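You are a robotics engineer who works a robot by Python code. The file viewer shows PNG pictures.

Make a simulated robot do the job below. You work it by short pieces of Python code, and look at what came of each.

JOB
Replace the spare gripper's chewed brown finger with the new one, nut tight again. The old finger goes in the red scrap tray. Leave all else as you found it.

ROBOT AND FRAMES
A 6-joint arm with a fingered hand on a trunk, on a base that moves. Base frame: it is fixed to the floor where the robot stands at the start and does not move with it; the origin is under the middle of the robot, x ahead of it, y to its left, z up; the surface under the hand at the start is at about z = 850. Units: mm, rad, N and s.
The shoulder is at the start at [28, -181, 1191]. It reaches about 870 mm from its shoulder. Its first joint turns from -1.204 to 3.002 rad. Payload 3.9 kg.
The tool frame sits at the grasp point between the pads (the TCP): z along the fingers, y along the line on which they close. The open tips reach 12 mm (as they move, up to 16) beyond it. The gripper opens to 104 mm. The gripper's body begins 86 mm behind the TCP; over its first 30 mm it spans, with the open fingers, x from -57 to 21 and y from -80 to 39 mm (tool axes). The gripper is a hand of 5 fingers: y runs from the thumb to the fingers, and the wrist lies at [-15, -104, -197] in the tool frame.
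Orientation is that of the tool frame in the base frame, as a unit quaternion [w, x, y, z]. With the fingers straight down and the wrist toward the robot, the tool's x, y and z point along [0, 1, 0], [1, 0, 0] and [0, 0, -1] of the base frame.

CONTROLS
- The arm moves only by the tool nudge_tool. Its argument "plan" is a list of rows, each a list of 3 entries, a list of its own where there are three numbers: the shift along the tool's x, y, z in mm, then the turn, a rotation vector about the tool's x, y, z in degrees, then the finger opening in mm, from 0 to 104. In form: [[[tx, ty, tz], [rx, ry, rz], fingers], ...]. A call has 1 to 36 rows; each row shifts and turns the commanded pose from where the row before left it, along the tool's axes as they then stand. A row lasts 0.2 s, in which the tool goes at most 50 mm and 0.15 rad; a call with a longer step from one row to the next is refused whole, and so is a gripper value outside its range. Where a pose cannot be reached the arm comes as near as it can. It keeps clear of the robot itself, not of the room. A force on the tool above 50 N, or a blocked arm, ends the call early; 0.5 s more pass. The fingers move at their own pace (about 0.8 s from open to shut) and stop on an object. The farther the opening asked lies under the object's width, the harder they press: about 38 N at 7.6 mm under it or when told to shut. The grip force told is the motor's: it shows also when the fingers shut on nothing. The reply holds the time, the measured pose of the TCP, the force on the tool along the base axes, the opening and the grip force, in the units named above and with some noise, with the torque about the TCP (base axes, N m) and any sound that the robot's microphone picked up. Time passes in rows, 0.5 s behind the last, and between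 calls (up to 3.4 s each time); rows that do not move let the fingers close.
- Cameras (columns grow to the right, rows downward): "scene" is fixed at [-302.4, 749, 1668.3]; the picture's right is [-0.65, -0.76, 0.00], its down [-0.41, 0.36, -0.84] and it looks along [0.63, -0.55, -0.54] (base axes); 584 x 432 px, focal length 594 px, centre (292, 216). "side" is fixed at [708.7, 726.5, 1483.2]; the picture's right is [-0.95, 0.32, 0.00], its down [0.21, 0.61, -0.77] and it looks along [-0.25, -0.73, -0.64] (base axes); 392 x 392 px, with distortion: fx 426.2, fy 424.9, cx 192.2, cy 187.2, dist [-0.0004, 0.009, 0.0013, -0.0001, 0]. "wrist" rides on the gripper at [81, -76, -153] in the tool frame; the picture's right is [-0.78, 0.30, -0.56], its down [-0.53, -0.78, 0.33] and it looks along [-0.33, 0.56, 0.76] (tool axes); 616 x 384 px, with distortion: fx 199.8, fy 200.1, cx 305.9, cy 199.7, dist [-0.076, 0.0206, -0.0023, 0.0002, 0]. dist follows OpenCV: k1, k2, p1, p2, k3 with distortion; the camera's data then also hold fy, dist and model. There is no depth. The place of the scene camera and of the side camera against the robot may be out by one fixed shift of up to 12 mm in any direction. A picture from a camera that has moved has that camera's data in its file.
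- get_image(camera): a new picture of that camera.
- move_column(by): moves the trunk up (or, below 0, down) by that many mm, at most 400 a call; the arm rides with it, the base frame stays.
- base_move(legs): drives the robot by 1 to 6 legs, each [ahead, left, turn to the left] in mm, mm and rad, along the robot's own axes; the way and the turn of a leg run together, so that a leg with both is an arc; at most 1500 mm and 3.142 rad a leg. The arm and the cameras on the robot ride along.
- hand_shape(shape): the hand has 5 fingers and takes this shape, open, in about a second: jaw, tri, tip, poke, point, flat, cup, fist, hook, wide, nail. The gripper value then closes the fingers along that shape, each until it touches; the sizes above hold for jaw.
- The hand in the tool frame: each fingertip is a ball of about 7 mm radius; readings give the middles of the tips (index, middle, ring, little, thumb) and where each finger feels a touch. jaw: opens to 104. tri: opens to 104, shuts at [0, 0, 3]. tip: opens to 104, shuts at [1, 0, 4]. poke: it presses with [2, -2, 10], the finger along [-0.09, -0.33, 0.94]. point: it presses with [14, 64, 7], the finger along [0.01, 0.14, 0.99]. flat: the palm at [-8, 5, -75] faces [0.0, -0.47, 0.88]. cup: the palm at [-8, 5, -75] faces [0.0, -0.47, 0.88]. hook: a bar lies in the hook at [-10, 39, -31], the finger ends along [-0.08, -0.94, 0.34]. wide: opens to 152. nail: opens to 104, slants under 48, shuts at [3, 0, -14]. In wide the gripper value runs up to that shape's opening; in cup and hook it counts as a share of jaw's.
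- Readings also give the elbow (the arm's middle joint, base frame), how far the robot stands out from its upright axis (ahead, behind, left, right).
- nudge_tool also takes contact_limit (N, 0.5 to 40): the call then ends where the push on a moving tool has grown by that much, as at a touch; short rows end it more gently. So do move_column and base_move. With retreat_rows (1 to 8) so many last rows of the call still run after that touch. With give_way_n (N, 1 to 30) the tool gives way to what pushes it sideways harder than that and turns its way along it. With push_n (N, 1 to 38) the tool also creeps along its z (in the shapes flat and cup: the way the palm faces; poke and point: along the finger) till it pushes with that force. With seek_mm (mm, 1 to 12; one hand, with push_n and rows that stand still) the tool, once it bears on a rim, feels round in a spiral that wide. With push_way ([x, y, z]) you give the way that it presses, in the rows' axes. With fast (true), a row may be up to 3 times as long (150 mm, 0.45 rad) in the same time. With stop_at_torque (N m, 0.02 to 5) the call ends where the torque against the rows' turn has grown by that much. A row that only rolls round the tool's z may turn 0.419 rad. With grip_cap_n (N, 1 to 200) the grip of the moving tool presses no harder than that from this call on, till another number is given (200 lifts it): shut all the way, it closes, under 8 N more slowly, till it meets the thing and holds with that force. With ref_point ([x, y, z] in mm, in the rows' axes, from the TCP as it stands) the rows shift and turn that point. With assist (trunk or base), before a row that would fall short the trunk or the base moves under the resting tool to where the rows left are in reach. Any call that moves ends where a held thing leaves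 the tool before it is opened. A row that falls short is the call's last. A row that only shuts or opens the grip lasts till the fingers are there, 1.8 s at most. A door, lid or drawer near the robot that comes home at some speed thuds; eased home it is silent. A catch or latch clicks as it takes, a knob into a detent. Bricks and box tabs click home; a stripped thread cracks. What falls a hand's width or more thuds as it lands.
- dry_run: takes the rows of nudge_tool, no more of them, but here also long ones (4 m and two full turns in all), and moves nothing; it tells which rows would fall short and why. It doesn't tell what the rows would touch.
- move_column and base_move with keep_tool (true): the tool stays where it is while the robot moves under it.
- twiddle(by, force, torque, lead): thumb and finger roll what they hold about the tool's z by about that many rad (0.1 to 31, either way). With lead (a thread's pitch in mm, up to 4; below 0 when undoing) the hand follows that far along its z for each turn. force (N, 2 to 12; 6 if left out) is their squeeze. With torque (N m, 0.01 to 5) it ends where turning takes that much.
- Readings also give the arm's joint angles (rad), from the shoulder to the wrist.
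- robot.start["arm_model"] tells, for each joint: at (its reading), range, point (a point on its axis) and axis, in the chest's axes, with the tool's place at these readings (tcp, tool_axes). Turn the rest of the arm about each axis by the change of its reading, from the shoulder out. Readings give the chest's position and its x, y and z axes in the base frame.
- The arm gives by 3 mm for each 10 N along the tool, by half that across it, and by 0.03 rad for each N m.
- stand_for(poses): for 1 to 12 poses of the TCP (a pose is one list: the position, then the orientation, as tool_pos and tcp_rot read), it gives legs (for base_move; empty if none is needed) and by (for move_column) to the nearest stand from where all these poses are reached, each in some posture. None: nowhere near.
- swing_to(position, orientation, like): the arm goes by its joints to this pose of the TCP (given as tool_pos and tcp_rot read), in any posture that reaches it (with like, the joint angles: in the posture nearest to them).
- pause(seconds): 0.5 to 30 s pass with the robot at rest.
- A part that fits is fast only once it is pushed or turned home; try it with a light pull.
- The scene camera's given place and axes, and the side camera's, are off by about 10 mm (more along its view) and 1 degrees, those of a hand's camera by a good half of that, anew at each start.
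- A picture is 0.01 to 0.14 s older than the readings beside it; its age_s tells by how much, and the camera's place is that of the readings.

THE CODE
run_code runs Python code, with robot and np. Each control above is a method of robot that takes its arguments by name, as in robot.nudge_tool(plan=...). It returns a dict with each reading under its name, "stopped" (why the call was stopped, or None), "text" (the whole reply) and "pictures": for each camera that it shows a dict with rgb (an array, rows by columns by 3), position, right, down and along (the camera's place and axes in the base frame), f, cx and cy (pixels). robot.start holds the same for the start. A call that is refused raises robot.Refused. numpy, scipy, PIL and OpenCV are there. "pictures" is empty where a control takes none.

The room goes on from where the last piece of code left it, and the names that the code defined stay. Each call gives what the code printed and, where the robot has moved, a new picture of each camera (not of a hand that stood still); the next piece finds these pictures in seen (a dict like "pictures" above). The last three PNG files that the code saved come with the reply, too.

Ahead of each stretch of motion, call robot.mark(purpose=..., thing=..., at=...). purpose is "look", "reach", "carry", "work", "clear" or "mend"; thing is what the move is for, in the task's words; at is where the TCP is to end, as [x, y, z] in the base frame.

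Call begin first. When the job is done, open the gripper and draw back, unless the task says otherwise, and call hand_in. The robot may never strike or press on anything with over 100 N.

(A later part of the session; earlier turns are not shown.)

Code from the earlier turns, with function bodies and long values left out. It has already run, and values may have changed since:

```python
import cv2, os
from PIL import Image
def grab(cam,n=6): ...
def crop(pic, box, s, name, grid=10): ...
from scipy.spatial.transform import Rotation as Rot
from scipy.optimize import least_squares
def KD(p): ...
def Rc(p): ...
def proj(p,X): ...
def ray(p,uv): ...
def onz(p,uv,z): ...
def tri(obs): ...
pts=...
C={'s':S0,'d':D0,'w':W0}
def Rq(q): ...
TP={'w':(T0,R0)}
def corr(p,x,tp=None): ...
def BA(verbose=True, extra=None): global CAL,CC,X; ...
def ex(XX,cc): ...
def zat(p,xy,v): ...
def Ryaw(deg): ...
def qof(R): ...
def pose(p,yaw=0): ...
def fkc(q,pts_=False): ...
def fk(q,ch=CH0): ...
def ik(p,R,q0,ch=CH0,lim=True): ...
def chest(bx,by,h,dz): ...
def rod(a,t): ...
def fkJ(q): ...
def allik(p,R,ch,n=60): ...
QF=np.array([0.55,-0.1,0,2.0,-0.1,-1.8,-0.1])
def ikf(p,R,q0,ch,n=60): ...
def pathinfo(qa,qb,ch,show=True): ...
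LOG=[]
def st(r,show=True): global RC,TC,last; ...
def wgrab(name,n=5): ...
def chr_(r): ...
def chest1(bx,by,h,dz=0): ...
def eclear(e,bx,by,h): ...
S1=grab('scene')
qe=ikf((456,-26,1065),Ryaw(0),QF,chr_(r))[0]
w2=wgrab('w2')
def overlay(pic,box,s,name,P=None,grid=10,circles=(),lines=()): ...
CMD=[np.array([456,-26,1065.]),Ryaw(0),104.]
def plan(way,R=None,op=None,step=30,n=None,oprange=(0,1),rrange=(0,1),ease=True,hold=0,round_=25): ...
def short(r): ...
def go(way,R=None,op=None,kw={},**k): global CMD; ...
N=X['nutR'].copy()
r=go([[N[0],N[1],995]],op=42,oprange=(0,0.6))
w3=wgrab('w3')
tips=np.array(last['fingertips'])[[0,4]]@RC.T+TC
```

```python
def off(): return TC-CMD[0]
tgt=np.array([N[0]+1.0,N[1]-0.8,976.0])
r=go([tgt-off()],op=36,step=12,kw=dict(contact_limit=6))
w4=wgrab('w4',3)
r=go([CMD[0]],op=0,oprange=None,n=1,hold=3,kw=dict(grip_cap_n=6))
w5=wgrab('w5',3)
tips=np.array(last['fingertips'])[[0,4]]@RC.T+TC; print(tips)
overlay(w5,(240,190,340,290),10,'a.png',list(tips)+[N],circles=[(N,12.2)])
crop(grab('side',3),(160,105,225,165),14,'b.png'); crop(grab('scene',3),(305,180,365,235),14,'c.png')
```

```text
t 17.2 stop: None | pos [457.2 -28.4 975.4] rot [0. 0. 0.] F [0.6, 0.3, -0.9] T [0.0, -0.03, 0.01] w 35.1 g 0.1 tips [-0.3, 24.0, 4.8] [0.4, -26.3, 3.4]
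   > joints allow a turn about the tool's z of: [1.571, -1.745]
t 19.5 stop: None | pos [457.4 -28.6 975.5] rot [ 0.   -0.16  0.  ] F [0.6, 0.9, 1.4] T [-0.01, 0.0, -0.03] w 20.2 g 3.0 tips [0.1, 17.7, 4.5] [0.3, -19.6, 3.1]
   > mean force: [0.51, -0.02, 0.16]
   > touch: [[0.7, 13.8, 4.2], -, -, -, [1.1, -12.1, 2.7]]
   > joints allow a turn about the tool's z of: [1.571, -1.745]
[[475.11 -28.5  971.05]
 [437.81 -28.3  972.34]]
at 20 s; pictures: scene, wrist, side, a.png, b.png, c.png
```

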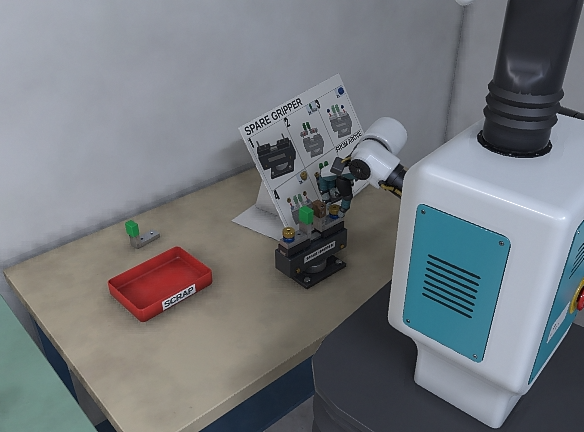

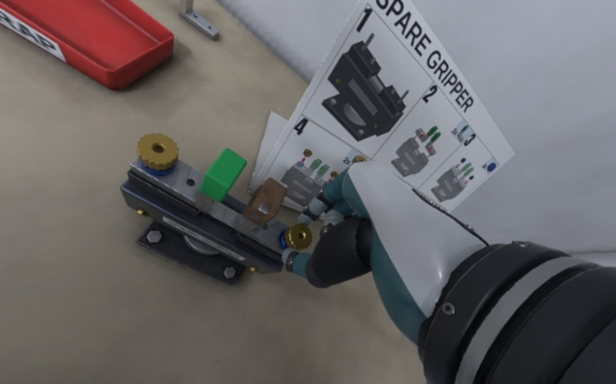

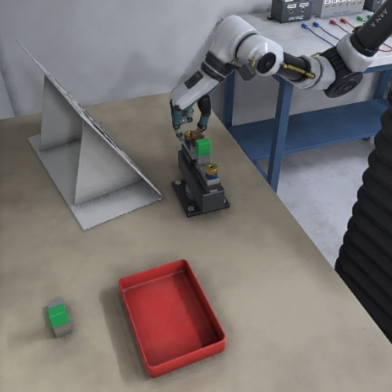

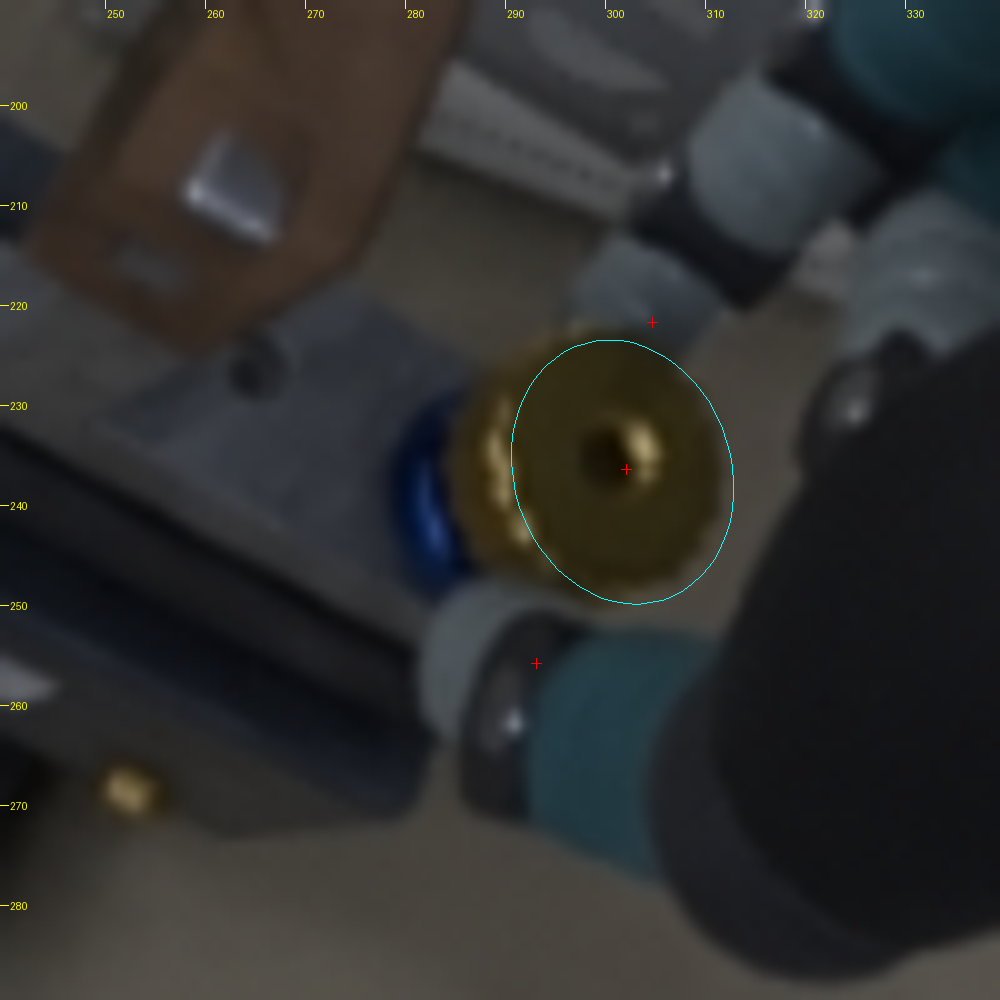

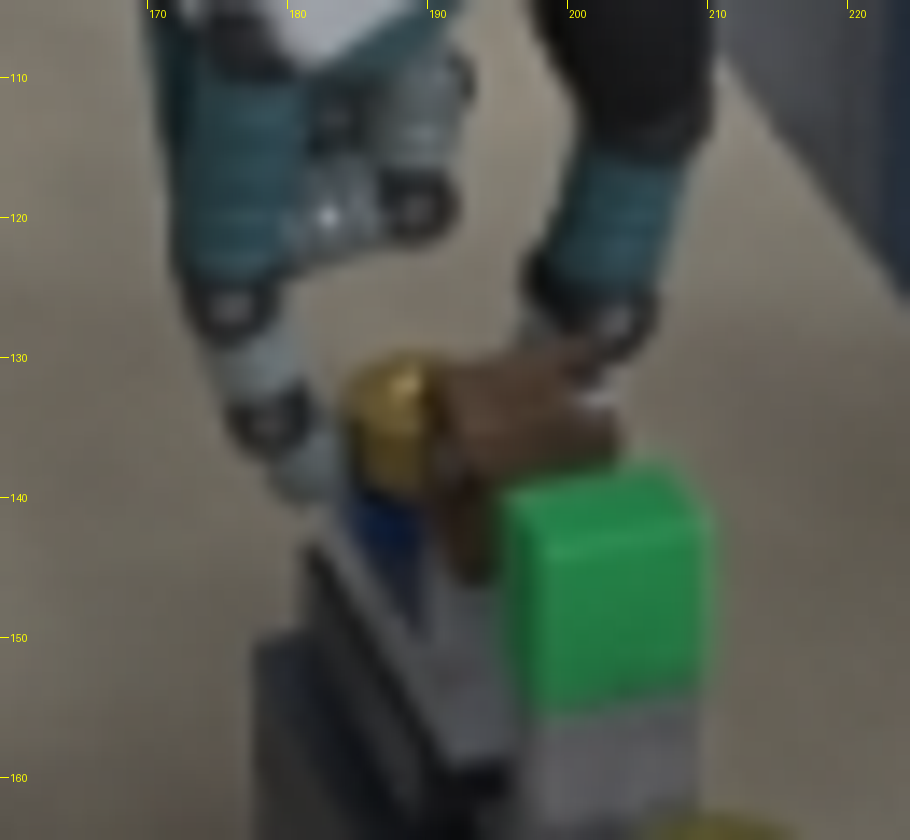

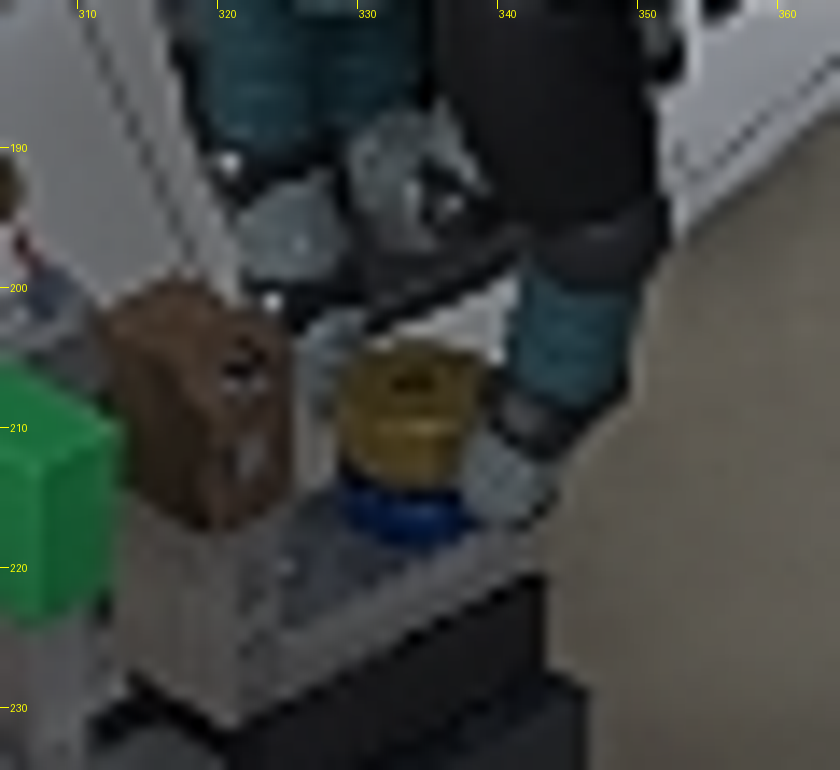

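```python
GN=TC.copy(); GNcmd=CMD[0].copy()
robot.mark(purpose='work',thing='nut on the brown finger',at=[457,-28,988])
r=go([CMD[0]],op=18,oprange=None,n=1,kw=dict(grip_cap_n=200))
r=st(robot.twiddle(by=-6.28,force=10,torque=1.0,lead=-1.0),False); short(r)
w6=wgrab('w6',4)
overlay(w6,(240,190,340,290),10,'a.png',[N],circles=[(N,12.2)])
crop(grab('scene',3),(305,180,365,235),14,'c.png')
```

```text
t 20.3 stop: None | pos [456.9 -30.8 974.7] rot [ 0.   -0.16  0.  ] F [-0.3, 0.0, 0.6] T [0.03, 0.01, 0.02] w 20.9 g 7.4 tips [0.1, 17.7, 4.5] [0.4, -18.4, 2.9]
   > mean force: [1.06, -0.02, 0.47]
   > touch: [[0.2, 14.4, 3.0], -, -, -, [0.7, -12.3, 3.3]]
   > joints allow a turn about the tool's z of: [1.571, -1.745]
t 88.8 stop: None | pos [455.7 -41.4 976.3] rot [  0.94  -1.5  105.05] F [0.3, -4.3, 1.0] T [0.09, 0.02, 0.03] w 77.6 g 0.0 tips [-0.2, 46.0, 4.1] [0.2, -44.2, 2.6]
   > mean force: [-0.16, -1.74, -0.02]
   > touch: [[-2.1, 53.9, -11.8], -, -, -, -]
   > fingers rolled: -4.573
   > strokes: 5
at 89 s; pictures: scene, wrist, side, a.png, c.png
```

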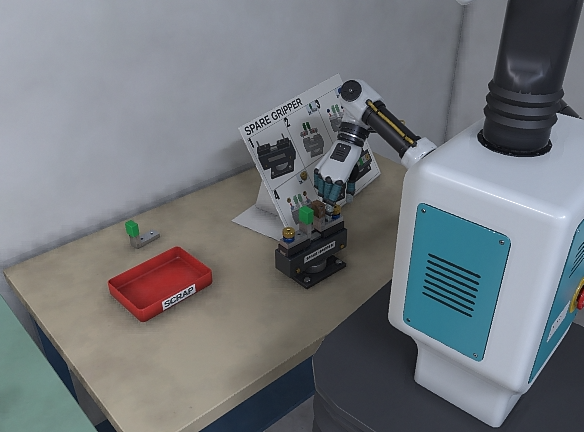

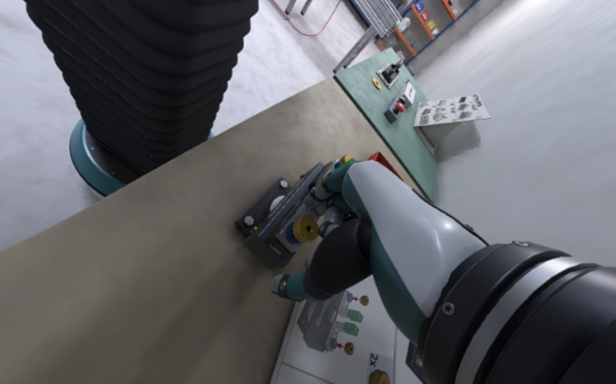

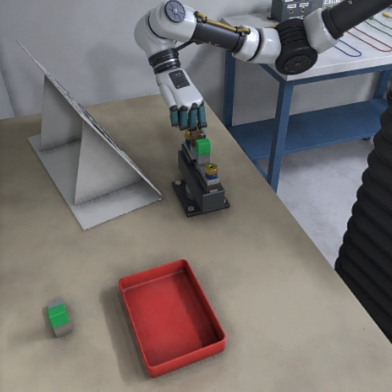

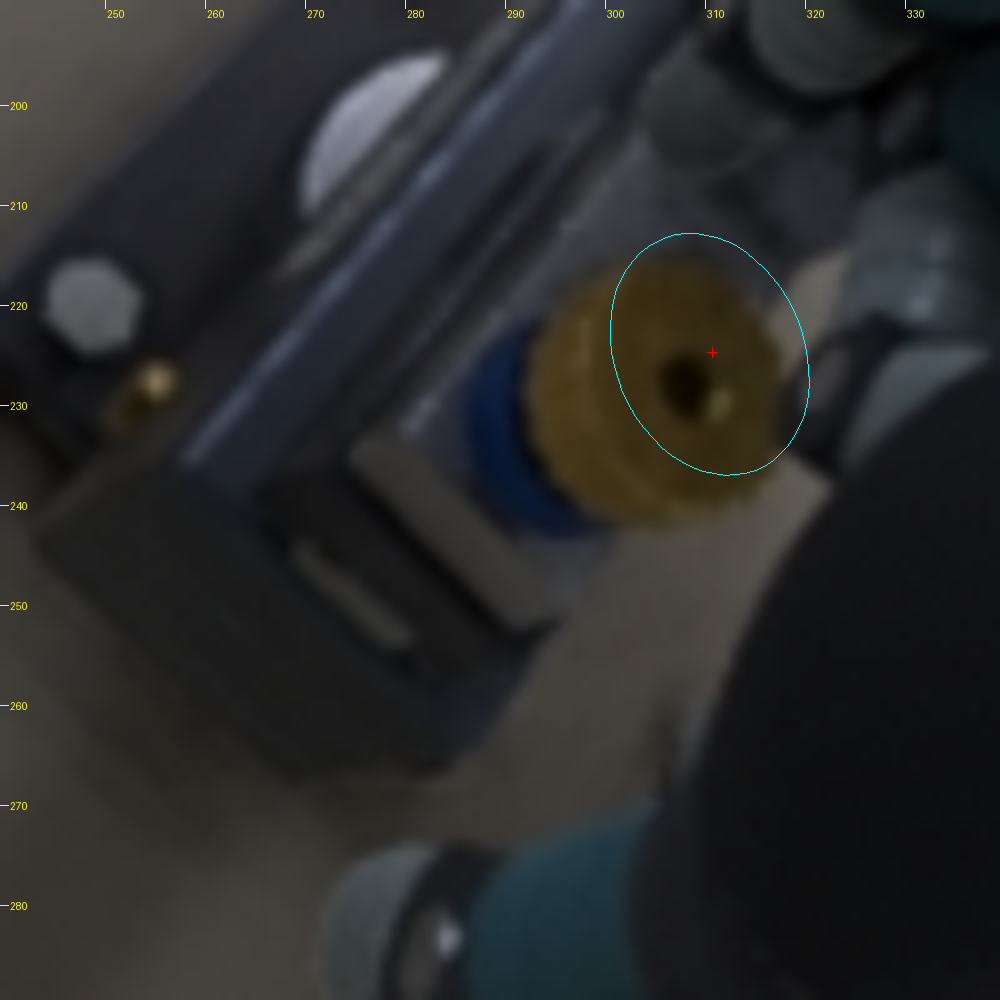

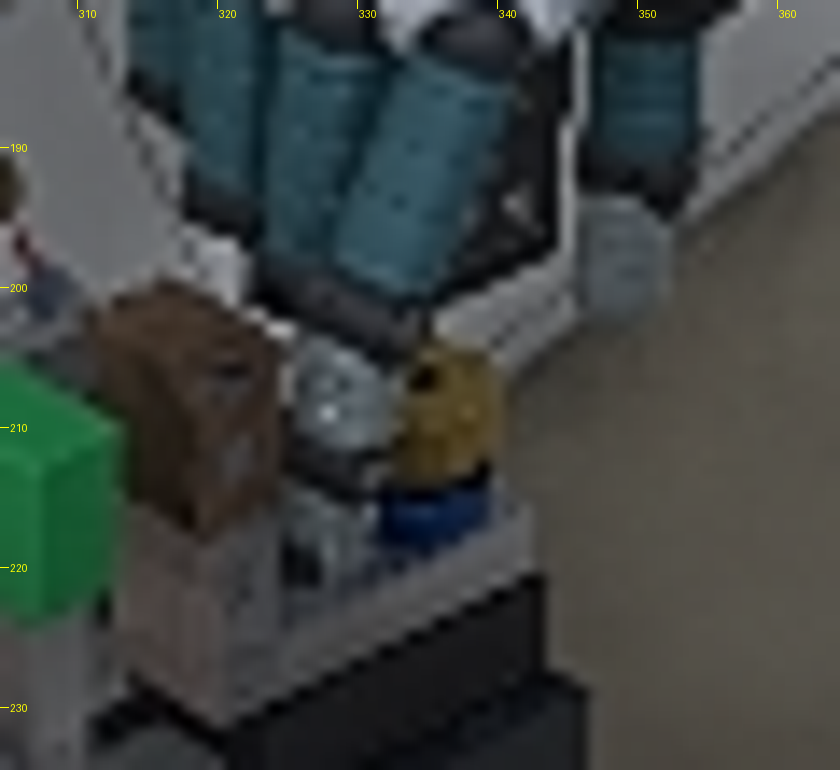

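```python
print(last['text']); print({k:v for k,v in last.items() if k not in('text','pictures')}.keys())
S2=grab('scene');D2=grab('side')
im=Image.new('RGB',(1440,660)); im.paste(crop(S1,(300,185,360,240),12,None),(0,0)); im.paste(crop(S2,(300,185,360,240),12,None),(720,0)); im.save('a.png')
crop(D2,(120,0,392,230),4,'b.png',20)
crop(w6,(210,130,400,384),4,'c.png',20)
```

```text
time: 88.8
tool_pos: [455.7, -41.4, 976.3]
tcp_rot: [0.003, -0.131, 0.991, 0.013]
ft_force: [0.3, -4.3, 1.0]
mean force: [-0.16, -1.74, -0.02]
ft_torque: [0.09, 0.02, 0.03]
width: 77.6
grip_force: 0.0
shape: tip
fingertips: [[-0.2, 46.0, 4.1], [-8.6, -3.7, -47.6], [-25.2, -6.8, -55.2], [-36.0, -8.0, -61.8], [0.2, -44.2, 2.6]]
touch: [[-2.1, 53.9, -11.8], -, -, -, -]
joint angles: [0.552, 0.597, 0.0, 1.386, 1.278, -2.011, -1.499]
elbow: [187.8, -83.4, 1119.8]
trunk travel left (down, up): [-439.0, 18.0]
robot x, y, heading: [-41.5, 250.3, 0.142]
stands out: [519.0, 291.0, 284.0, 521.0]
chest position: [-68.4, 242.1, 1336.7]
chest axes: [[0.9901, 0.1406, -0.0022], [-0.1406, 0.9901, 0.0041], [0.0027, -0.0038, 1.0]]
fingers rolled: -4.573
strokes: 5
dict_keys(['stopped', 'time', 'tool_pos', 'tcp_rot', 'ft_force', 'mean force', 'ft_torque', 'width', 'grip_force', 'shape', 'fingertips', 'touch', 'joint angles', 'elbow', 'trunk travel left (down, up)', 'robot x, y, heading', 'stands out', 'chest position', 'chest axes', 'fingers rolled', 'strokes'])
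at 89 s; pictures: a.png, b.png, c.png
```

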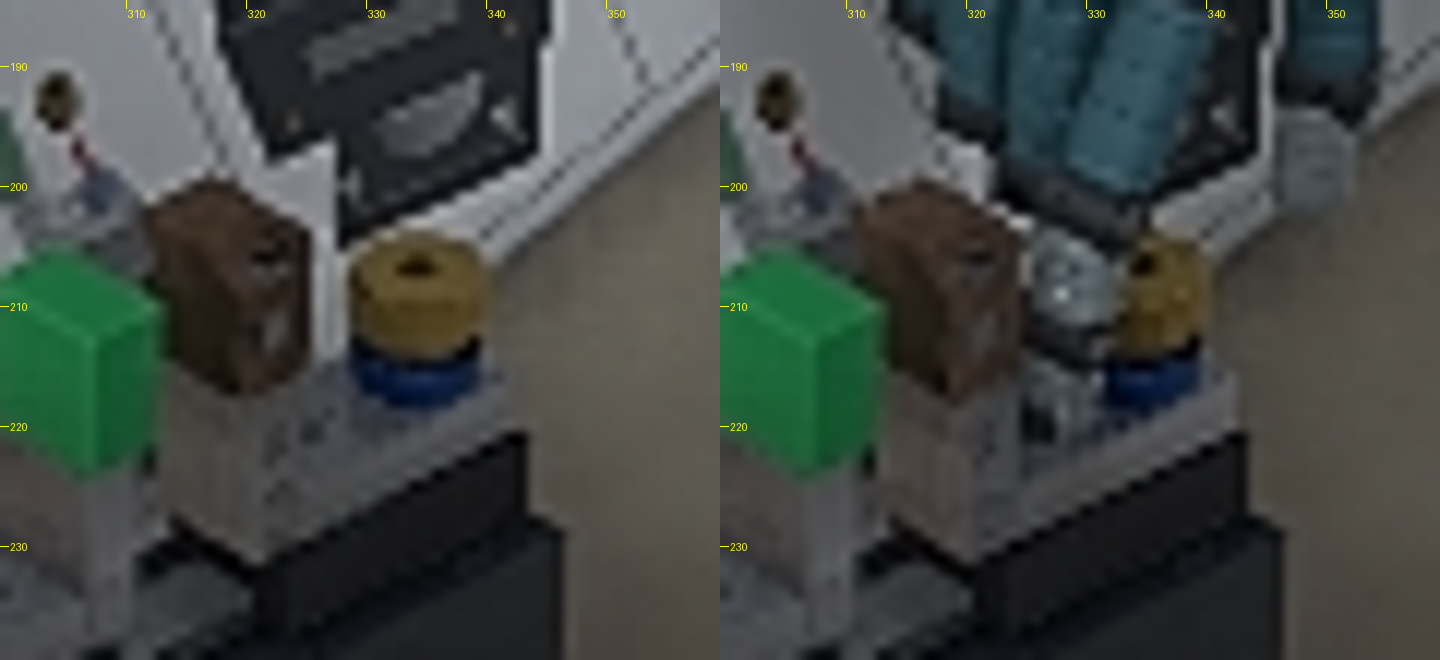

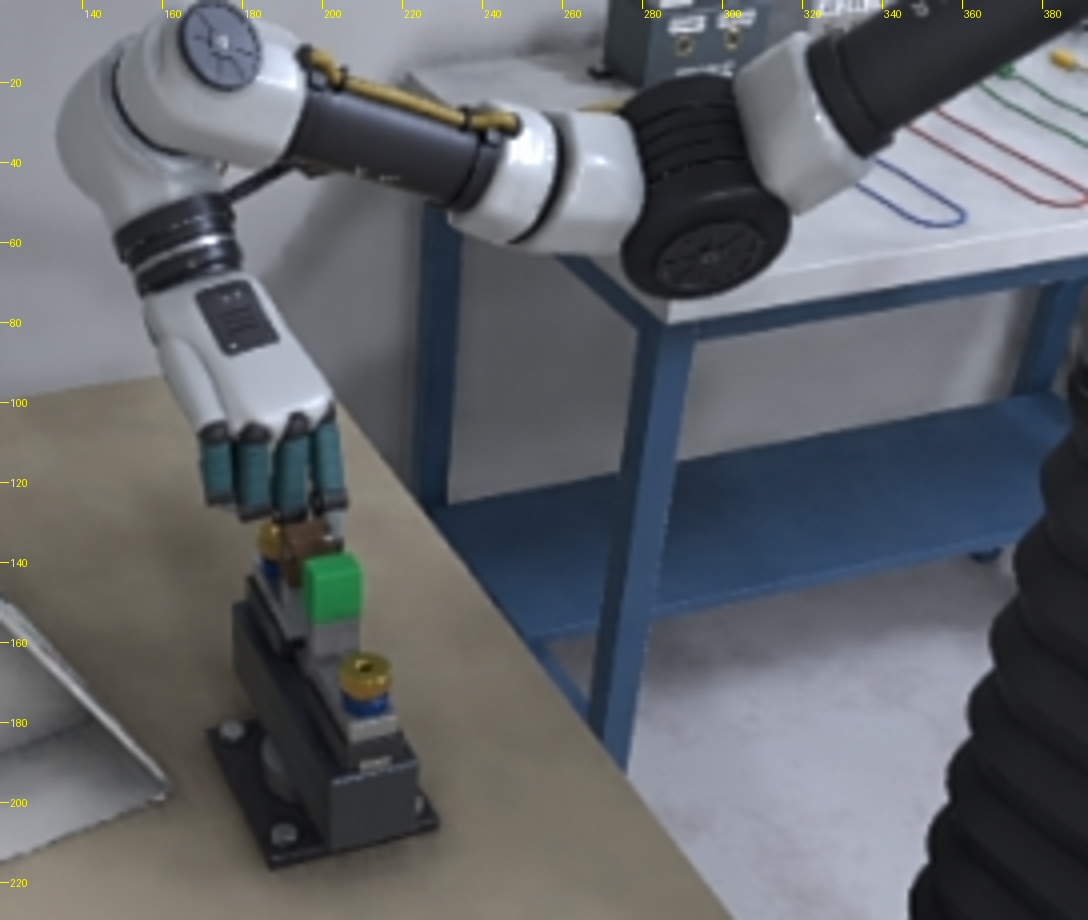

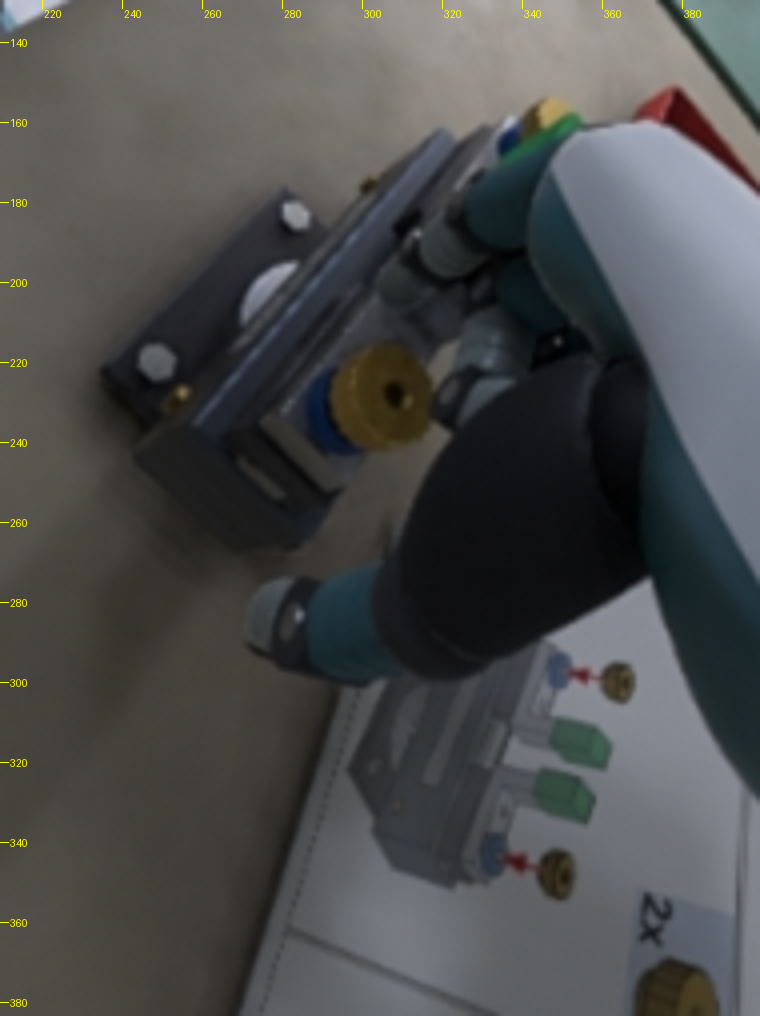

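```python
CMD=[TC.copy(),RC.copy(),77.6]
robot.mark(purpose='mend',thing='nut on the brown finger',at=[457,-28,977])
p0=TC.copy()
rows1,e1=plan([p0+[0,-2,6],p0+[0,-2,24]],op=70,n=3,ease=False); save=CMD; CMD=e1
rows2,e2=plan([[457,-29,1000]],R=Ryaw(0),op=38,oprange=(0,0.3),n=20); CMD=save
rows=rows1+rows2
print(max(np.linalg.norm(r_[1]) for r_ in rows))
print(robot.dry_run(plan=rows)['text'])
```

```text
7.854110579817425
every row is in reach
fingertips at the last pose, as now bent (base frame): [[503.0, -28.0, 996.0], [454.0, -36.0, 1048.0], [450.0, -52.0, 1055.0], [449.0, -63.0, 1062.0], [413.0, -27.0, 997.0]]
at 89 s; pictures: scene, wrist, side
```

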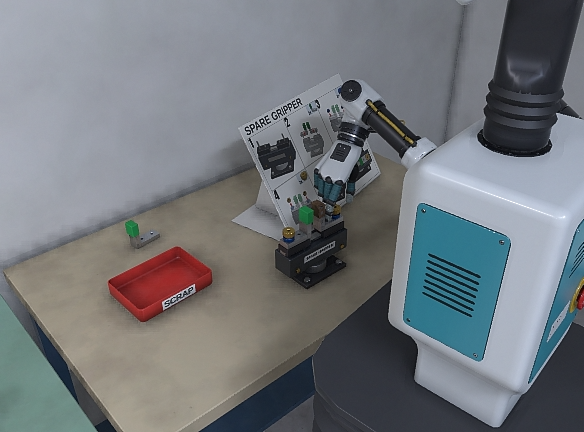

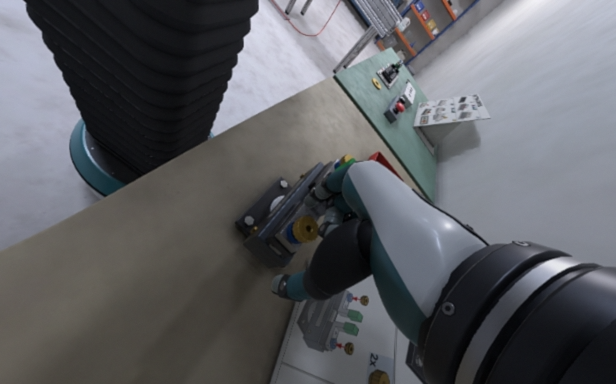

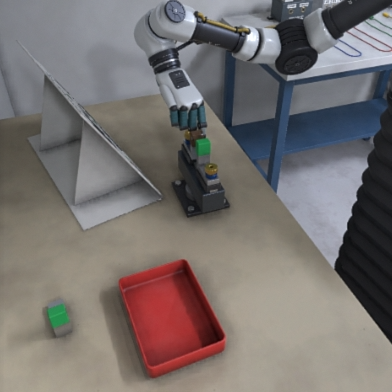

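```python
r=st(robot.nudge_tool(plan=rows),False); short(r); CMD=e2
w7=wgrab('w7',5)
a=overlay(w3,(260,210,320,270),11,None,[N],circles=[(N,12.2)]); b=overlay(w7,(260,210,320,270),11,None,[N],circles=[(N,12.2)])
im=Image.new('RGB',(1320,660)); im.paste(a,(0,0)); im.paste(b,(660,0)); im.save('a.png')
S2=grab('scene')
im=Image.new('RGB',(1440,660)); im.paste(crop(S1,(315,195,345,222),24,None),(0,0)); im.paste(crop(S2,(315,195,345,222),24,None),(720,0)); im.save('b.png')
print(last['joint angles'])
```

```text
t 94.2 stop: None | pos [ 457.6  -26.3 1000.1] rot [ 0.16 -0.32 -0.16] F [-0.4, 0.2, -0.5] T [-0.01, 0.0, 0.01] w 36.8 g 0.0 tips [-0.2, 26.0, 3.9] [-1.0, -27.2, 2.4]
   > joints allow a turn about the tool's z of: [1.571, -1.745]
[0.105, 0.51, 0.0, 2.075, 0.347, -1.499, 0.358]
at 94 s; pictures: scene, wrist, side, a.png, b.png
```

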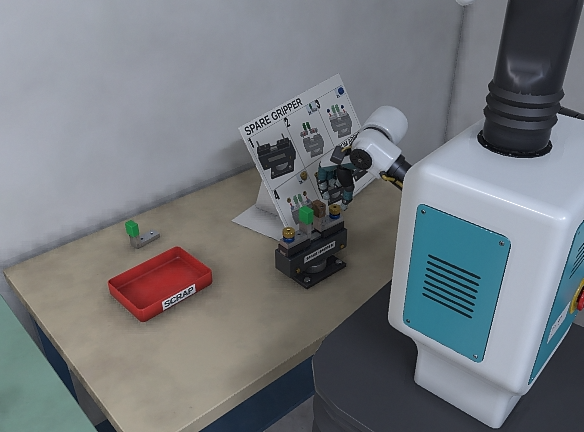

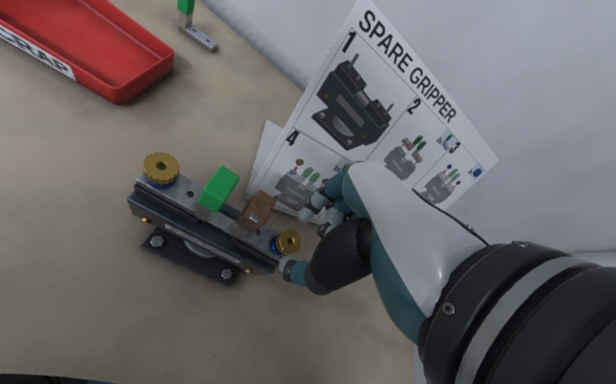

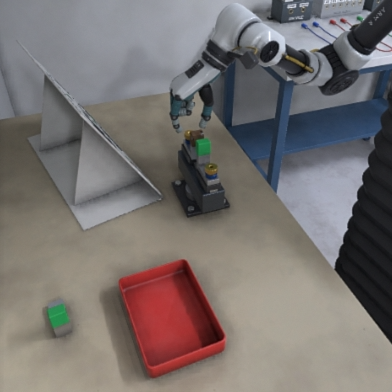

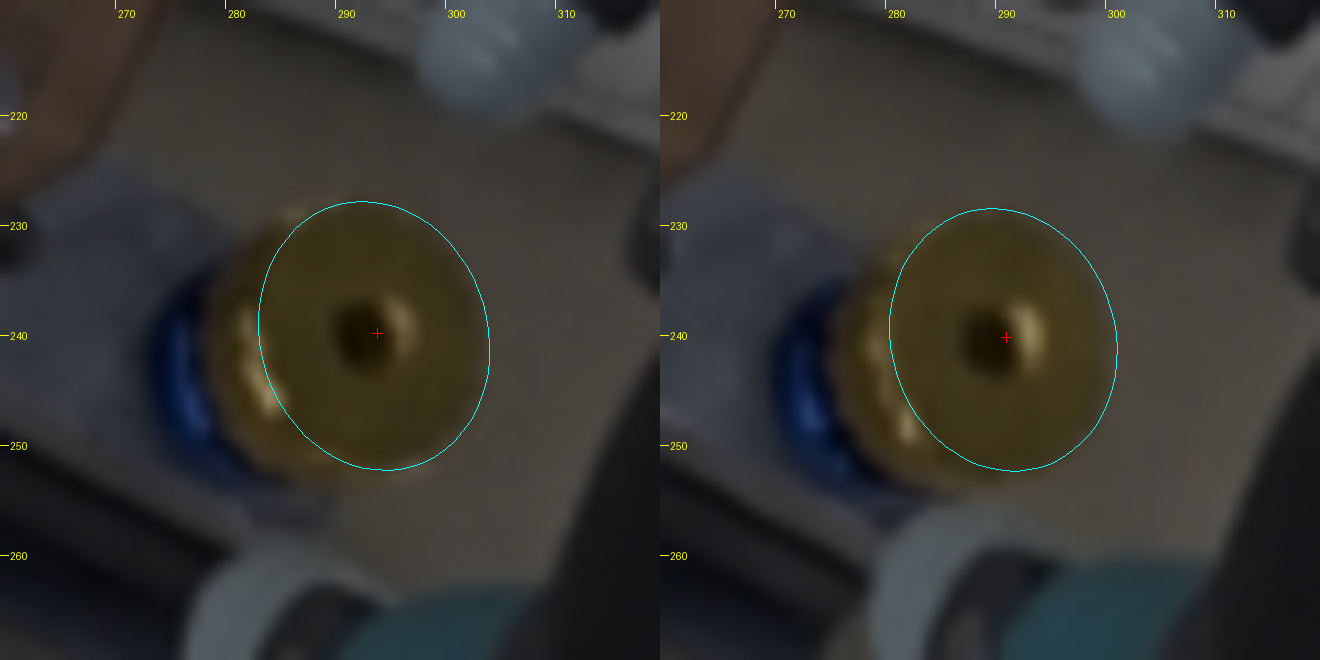

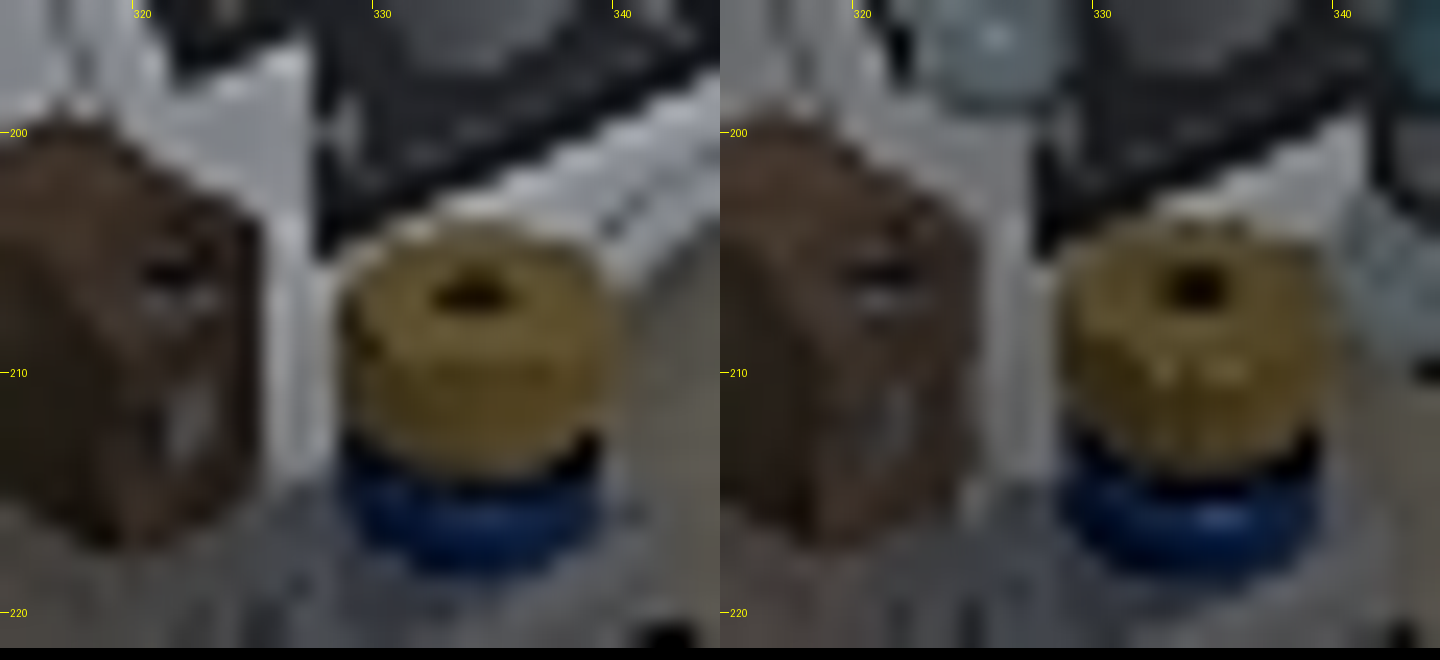

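```python
for i in range(4):
    p=robot.get_image(camera='wrist')['pictures']['wrist']; print(p['position'],np.array(p['along'])*100)
for k in ['w2','w3','w4','w5','w6','w7']: print(k,TP[k][1].T@(C[k]['position']-TP[k][0]))
crop(w5,(110,120,330,300),6,'a.png')
```

```text
[ 378.5   53.6 1152.1] [ 55.87 -33.16 -76.02]
[ 378.5   53.6 1152.1] [ 55.87 -33.16 -76.02]
[ 378.5   53.6 1152.1] [ 55.87 -33.16 -76.02]
[ 378.5   53.6 1152.1] [ 55.87 -33.16 -76.02]
w2 [  80.  -76. -153.]
w3 [  79.6   -75.67 -151.41]
w4 [  80.5  -76.5 -152.5]
w5 [  80.5   -76.17 -152.62]
w6 [  82.07  -77.5  -153.16]
w7 [  80.11  -78.47 -152.22]
at 94 s; pictures: a.png
```

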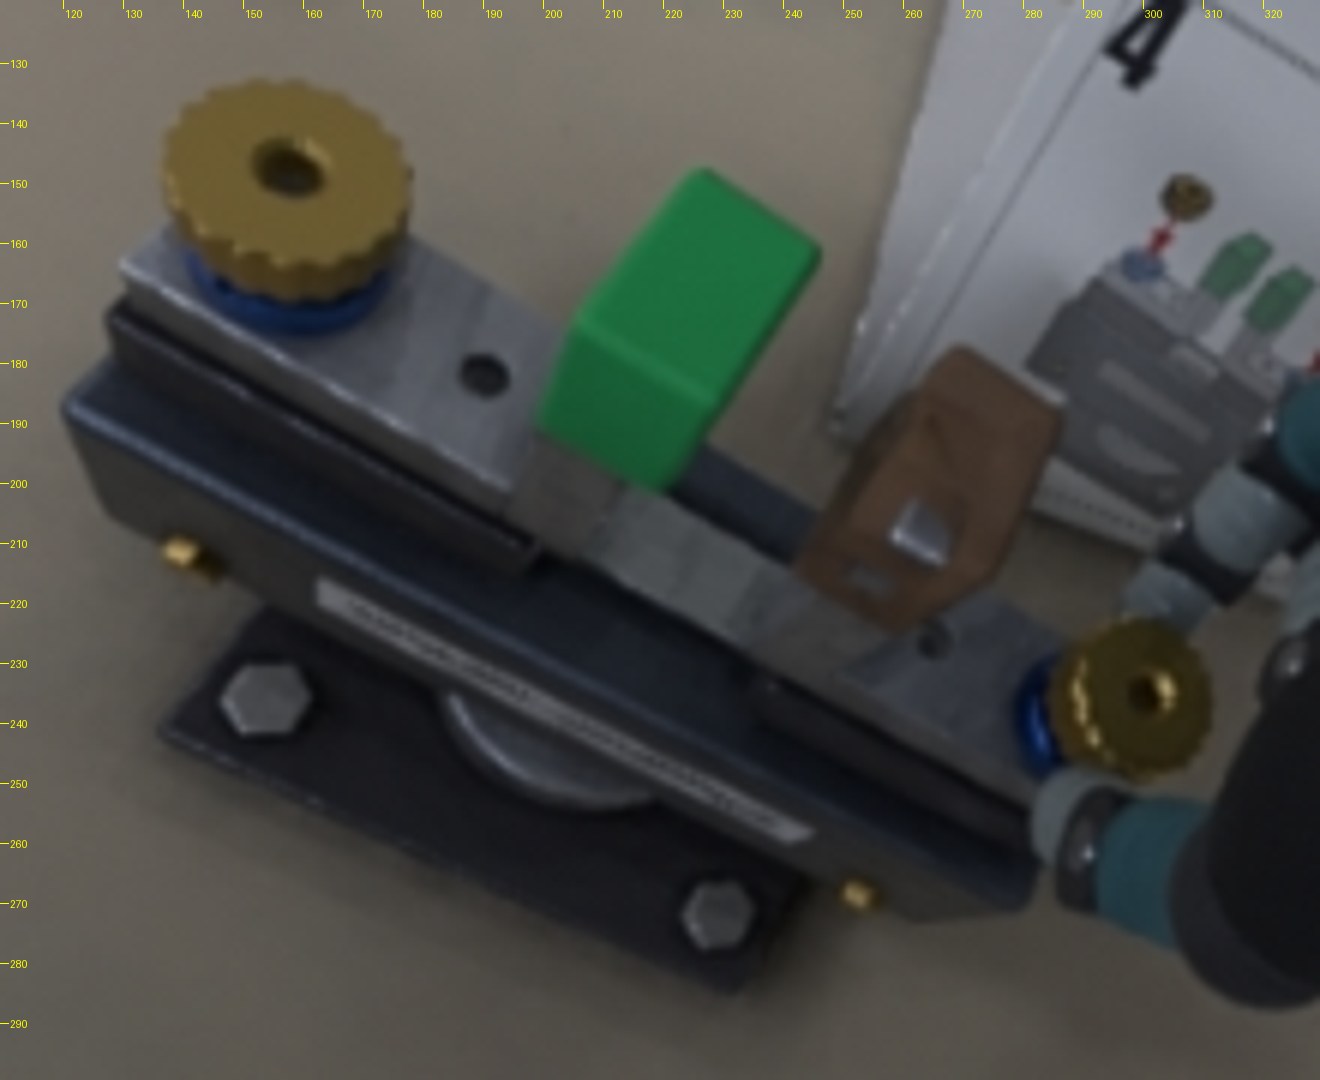

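```python
from scipy.ndimage import map_coordinates, gaussian_filter
def ortho(p,c,half,res=0.25,R=np.eye(3)):
    g=np.arange(-half,half+1e-6,res); A,B=np.meshgrid(g,g,indexing='ij')
    P=np.array(c)+np.c_[-A.ravel(),-B.ravel(),0*A.ravel()]@R.T   # up = +x, left = +y
    uv=proj(p,P); im=p['rgb'].astype(np.float32)
    return np.stack([map_coordinates(im[...,k],[uv[:,1],uv[:,0]],order=3,mode='nearest').reshape(A.shape) for k in range(3)],-1)
def match(tmpl,p,c,half,srch=6,res=0.25,R=np.eye(3),mask=None):
    I=ortho(p,c,half+srch,res,R)
    m=cv2.matchTemplate(I,tmpl,cv2.TM_CCOEFF_NORMED,mask=mask); m=np.nan_to_num(m,nan=-1,posinf=-1,neginf=-1); i,j=np.unravel_index(m.argmax(),m.shape); di=dj=0
    if 0<i<m.shape[0]-1 and 0<j<m.shape[1]-1:
        di=0.5*(m[i-1,j]-m[i+1,j])/(m[i-1,j]-2*m[i,j]+m[i+1,j]); dj=0.5*(m[i,j-1]-m[i,j+1])/(m[i,j-1]-2*m[i,j]+m[i,j+1])
    return np.array(c)+R@np.array([srch-(i+di)*res,srch-(j+dj)*res,0]),float(m.max())
ref=w3
X['pinL'][2]=955.5
FE={'nutL':(X['nutL'],14),'boltFL':(X['boltFL'],10),'boltFR':(X['boltFR'],10),'pinL':(X['pinL'],6),'greenTop':(X['greenTop'],15)}
TM={k:ortho(ref,c,h) for k,(c,h) in FE.items()}
for nm in ['w','w2','w3','w4','w5','w7']:
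    print(nm,{k:(lambda o:((o[0]-FE[k][0])[:2].round(1).tolist(),round(o[1],2)))(match(TM[k],CC[nm],*FE[k])) for k in FE})
im=np.concatenate([ortho(CC[nm],[455,38,955],85,0.25)[230:450] for nm in ['w2','w3','w5','w7']],0); Image.fromarray(np.clip(im*1.5,0,255).astype(np.uint8)).save('a.png')
```

```text
w {'nutL': ([0.9, 0.2], 0.86), 'boltFL': ([-0.1, -0.2], 0.97), 'boltFR': ([-0.1, -0.2], 0.97), 'pinL': ([-0.4, -0.3], 0.37), 'greenTop': ([1.4, -1.0], 0.74)}
w2 {'nutL': ([0.6, 0.4], 0.97), 'boltFL': ([0.1, 0.1], 0.97), 'boltFR': ([0.1, -0.5], 0.98), 'pinL': ([0.1, 0.2], 0.98), 'greenTop': ([1.5, -0.2], 0.86)}
w3 {'nutL': ([0.0, -0.0], 1.0), 'boltFL': ([0.0, -0.0], 1.0), 'boltFR': ([0.0, -0.0], 1.0), 'pinL': ([-0.0, 0.0], 1.0), 'greenTop': ([0.0, 0.0], 1.0)}
w4 {'nutL': ([0.8, 1.2], 0.99), 'boltFL': ([0.7, 1.2], 0.99), 'boltFR': ([0.6, 1.2], 0.98), 'pinL': ([0.8, 1.1], 0.99), 'greenTop': ([0.8, 1.2], 0.98)}
w5 {'nutL': ([0.7, 1.0], 0.99), 'boltFL': ([0.7, 1.1], 0.99), 'boltFR': ([0.6, 1.2], 0.98), 'pinL': ([0.8, 1.0], 0.99), 'greenTop': ([0.7, 1.0], 0.98)}
w7 {'nutL': ([-1.1, 0.6], 0.99), 'boltFL': ([-1.3, 0.6], 0.98), 'boltFR': ([-1.2, 0.4], 0.97), 'pinL': ([-1.1, 0.6], 0.99), 'greenTop': ([-0.7, 0.5], 1.0)}
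at 94 s; pictures: a.png
```

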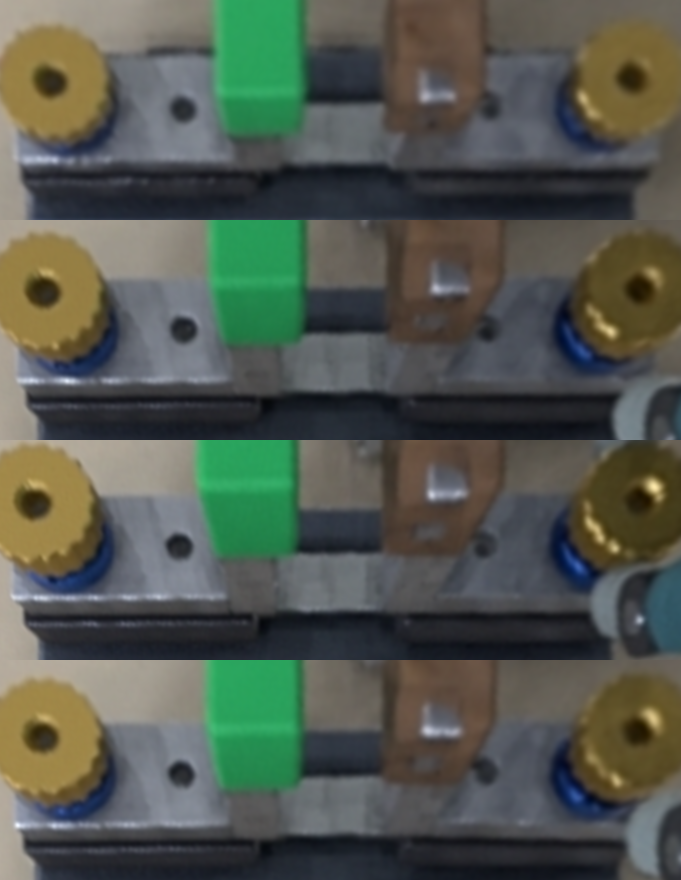

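```python
MOUNT=np.array([80.6,-76.4,-152.6])+CAL[12:15]
RMOUNT=np.mean([TP[k][1].T@Rc(CC[k]) for k in ['w2','w3','w4','w5','w7']],0); U,_,V=np.linalg.svd(RMOUNT); RMOUNT=U@V
def loc(p,keys=None,show=True,thr=0.85,rs=0.0015):
    q=p
    for it in range(2):
        ob=[]
        for k in (keys or FE):
            u=proj(q,FE[k][0])[0]
            if not(8<u[0]<608 and 8<u[1]<376): continue
            c,sc=match(TM[k],q,*FE[k])
            if sc>thr: ob.append((k,proj(q,c)[0],sc))
        def f(x):
            qq=corr(p,x); return np.r_[((proj(qq,[FE[k][0] for k,_,_ in ob])-np.array([u for _,u,_ in ob]))/0.2).ravel(),x[:3]/3,x[3:]/rs]
        s=least_squares(f,np.zeros(6),loss='soft_l1',x_scale=[1,1,1,.005,.005,.005]); q=corr(p,s.x)
    R=Rc(q)@RMOUNT.T; t=q['position']-R@MOUNT; q['tcp']=t; q['R']=R
    if show: print('vis tcp',t,'rot',np.degrees(Rot.from_matrix(R@Ryaw(0).T).as_rotvec()),'corr',s.x[:3],[k for k,_,_ in ob],'res',round(float(np.abs(s.fun[:-6]).max()*0.2),2))
    return q
V={}
for nm in ['w2','w3','w4','w5','w7']:
    V[nm]=loc(CC[nm]); print('   read',TP[nm][0])
TMnut=ortho(ref,N,14)
for nm in V: print(nm,match(TMnut,V[nm],N,14))
```

```text
vis tcp [ 455.74  -26.16 1063.64] rot [-0.04 -0.16 -0.05] corr [-0.03  0.2  -2.62] ['nutL', 'boltFL', 'boltFR', 'pinL', 'greenTop'] res 0.48
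   read [ 455.   -25.6 1065.6]
vis tcp [456.27 -26.68 993.88] rot [-0.   -0.06 -0.05] corr [-0. -0.  0.] ['nutL', 'boltFL', 'boltFR', 'pinL', 'greenTop'] res 0.0
   read [455.9 -25.6 995.2]
vis tcp [456.63 -29.49 975.19] rot [ 0.06 -0.1  -0.01] corr [-0.73 -1.14 -0.17] ['nutL', 'boltFL', 'boltFR', 'pinL', 'greenTop'] res 0.14
   read [457.2 -28.4 975.4]
vis tcp [456.7  -29.65 975.53] rot [ 0.03 -0.15 -0.03] corr [-0.85 -0.99  0.07] ['nutL', 'boltFL', 'boltFR', 'pinL', 'greenTop'] res 0.1
   read [457.4 -28.6 975.5]
vis tcp [456.71 -27.26 999.11] rot [ 0.06 -0.29 -0.02] corr [ 1.08 -0.39 -0.69] ['nutL', 'boltFL', 'boltFR', 'pinL', 'greenTop'] res 0.16
   read [ 457.6  -26.3 1000.1]
w2 (array([456.32, -26.66, 979.2 ]), 0.6748917102813721)
w3 (array([455.63, -26.95, 979.2 ]), 0.9999992847442627)
w4 (array([455.51, -26.94, 979.2 ]), 0.8581410646438599)
w5 (array([455.48, -27.18, 979.2 ]), 0.8454936146736145)
w7 (array([455.78, -27.36, 979.2 ]), 0.8614598512649536)
at 94 s; pictures: none, as the robot has not moved
```

```python
ds=[]
for k,uv,z in [('nutR',(308.8,228.4),979.8),('boltFR',(248.8,220),X['boltFR'][2]),('boltFL',(283.3,183),X['boltFL'][2]),('bodyFR',(257.5,236),X['bodyFR'][2])]:
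    d=(onz(w6,uv,z)-X[k])[:2]; print(k,d); ds.append(d)
d=np.mean(ds,0)
A=(TP['w6'][1]-Ryaw(0))[:2,:2]; e=np.linalg.solve(A,d); print('mount error (tool x,y), to subtract',e)
c,sc=match(ortho(ref,X['boltFR'],9),w6,X['boltFR'],9); print(c-X['boltFR'],sc)
print([ (l['tool_pos']) for l in LOG[-6:]])
```

```text
nutR [ 0.15 -5.26]
boltFR [ 0.18 -6.72]
boltFL [-0.92 -7.17]
bodyFR [ 0.21 -5.86]
mount error (tool x,y), to subtract [ 3.17 -2.35]
[ 0.25 -6.    0.  ] 0.9091365337371826
[[455.9, -25.6, 995.2], [457.2, -28.4, 975.4], [457.4, -28.6, 975.5], [456.9, -30.8, 974.7], [455.7, -41.4, 976.3], [457.6, -26.3, 1000.1]]
at 94 s; pictures: none, as the robot has not moved
```

```python
e3=np.array([2.8,-2.2,0]); dW=-Ryaw(0)@e3
CAL[12:15]-=e3; MOUNT=MOUNT-e3; CAL[0:3]+=dW; CAL[6:9]+=dW
X={k:v+dW for k,v in X.items()}; N=X['nutR'].copy()
FE={k:(c+dW,h) for k,(c,h) in FE.items()}
CC={c:(corr(C[c],CAL[0:6]) if c[0]=='s' else corr(C[c],CAL[6:12]) if c[0]=='d' else corr(C[c],CAL[12:18],TP[c])) for c in C}
s_,d_=CC['s'],CC['d']; ref=CC['w3']
for nm in ['w3','w5','w7']: V[nm]=loc(CC[nm])
print('N',N)
G0=V['w5']['tcp'].copy()
def fix(cam,n=5):
    p=grab(cam,n); return corr(p,CAL[0:6] if cam=='scene' else CAL[6:12])
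robot.mark(purpose='reach',thing='nut on the brown finger',at=[457,-30,977])
tgt=np.array([N[0]-0.3,N[1]-0.2,G0[2]+1.2])
r=go([CMD[0]+tgt-V['w7']['tcp']],op=33,step=14)
V['w8']=loc(wgrab('w8',3))
robot.mark(purpose='work',thing='nut on the brown finger',at=[457,-30,988])
r=st(robot.twiddle(by=-2.0,force=8,lead=-1.0),False); short(r)
V['w9']=loc(wgrab('w9',3))
```

```text
vis tcp [456.28 -26.68 993.88] rot [-0.   -0.06 -0.05] corr [-0.   -0.   -0.01] ['nutL', 'boltFL', 'boltFR', 'pinL', 'greenTop'] res 0.0
vis tcp [456.71 -29.64 975.53] rot [ 0.03 -0.15 -0.03] corr [-0.85 -0.99  0.07] ['nutL', 'boltFL', 'boltFR', 'pinL', 'greenTop'] res 0.1
vis tcp [456.71 -27.26 999.1 ] rot [ 0.06 -0.29 -0.02] corr [ 1.09 -0.38 -0.69] ['nutL', 'boltFL', 'boltFR', 'pinL', 'greenTop'] res 0.16
N [457.83 -29.75 979.2 ]
t 95.2 stop: None | pos [457.5 -29.7 978.1] rot [ 0.16 -0.32 -0.08] F [0.4, -0.6, 0.4] T [0.04, -0.03, 0.01] w 35.6 g 0.1 tips [0.1, 22.8, 4.2] [-0.1, -24.3, 1.9]
   > joints allow a turn about the tool's z of: [1.571, -1.745]
vis tcp [457.01 -30.24 977.34] rot [ 0.07 -0.29 -0.05] corr [ 0.4   0.23 -1.04] ['nutL', 'boltFL', 'boltFR', 'pinL', 'greenTop'] res 0.13
t 113.4 stop: None | pos [457.8 -30.7 978. ] rot [-0.42 -0.08 53.75] F [0.1, -0.2, 1.0] T [0.01, -0.02, 0.01] w 32.2 g 0.0 tips [0.3, 23.3, 3.9] [0.0, -24.9, 2.7]
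   > mean force: [-0.22, 0.22, -0.11]
   > fingers rolled: -2.007
   > strokes: 2
vis tcp [457.28 -30.21 979.33] rot [-0.42 -0.15 53.67] corr [0.07 0.86 0.61] ['boltFL', 'boltFR'] res 0.08
at 113 s; pictures: scene, wrist, side
```

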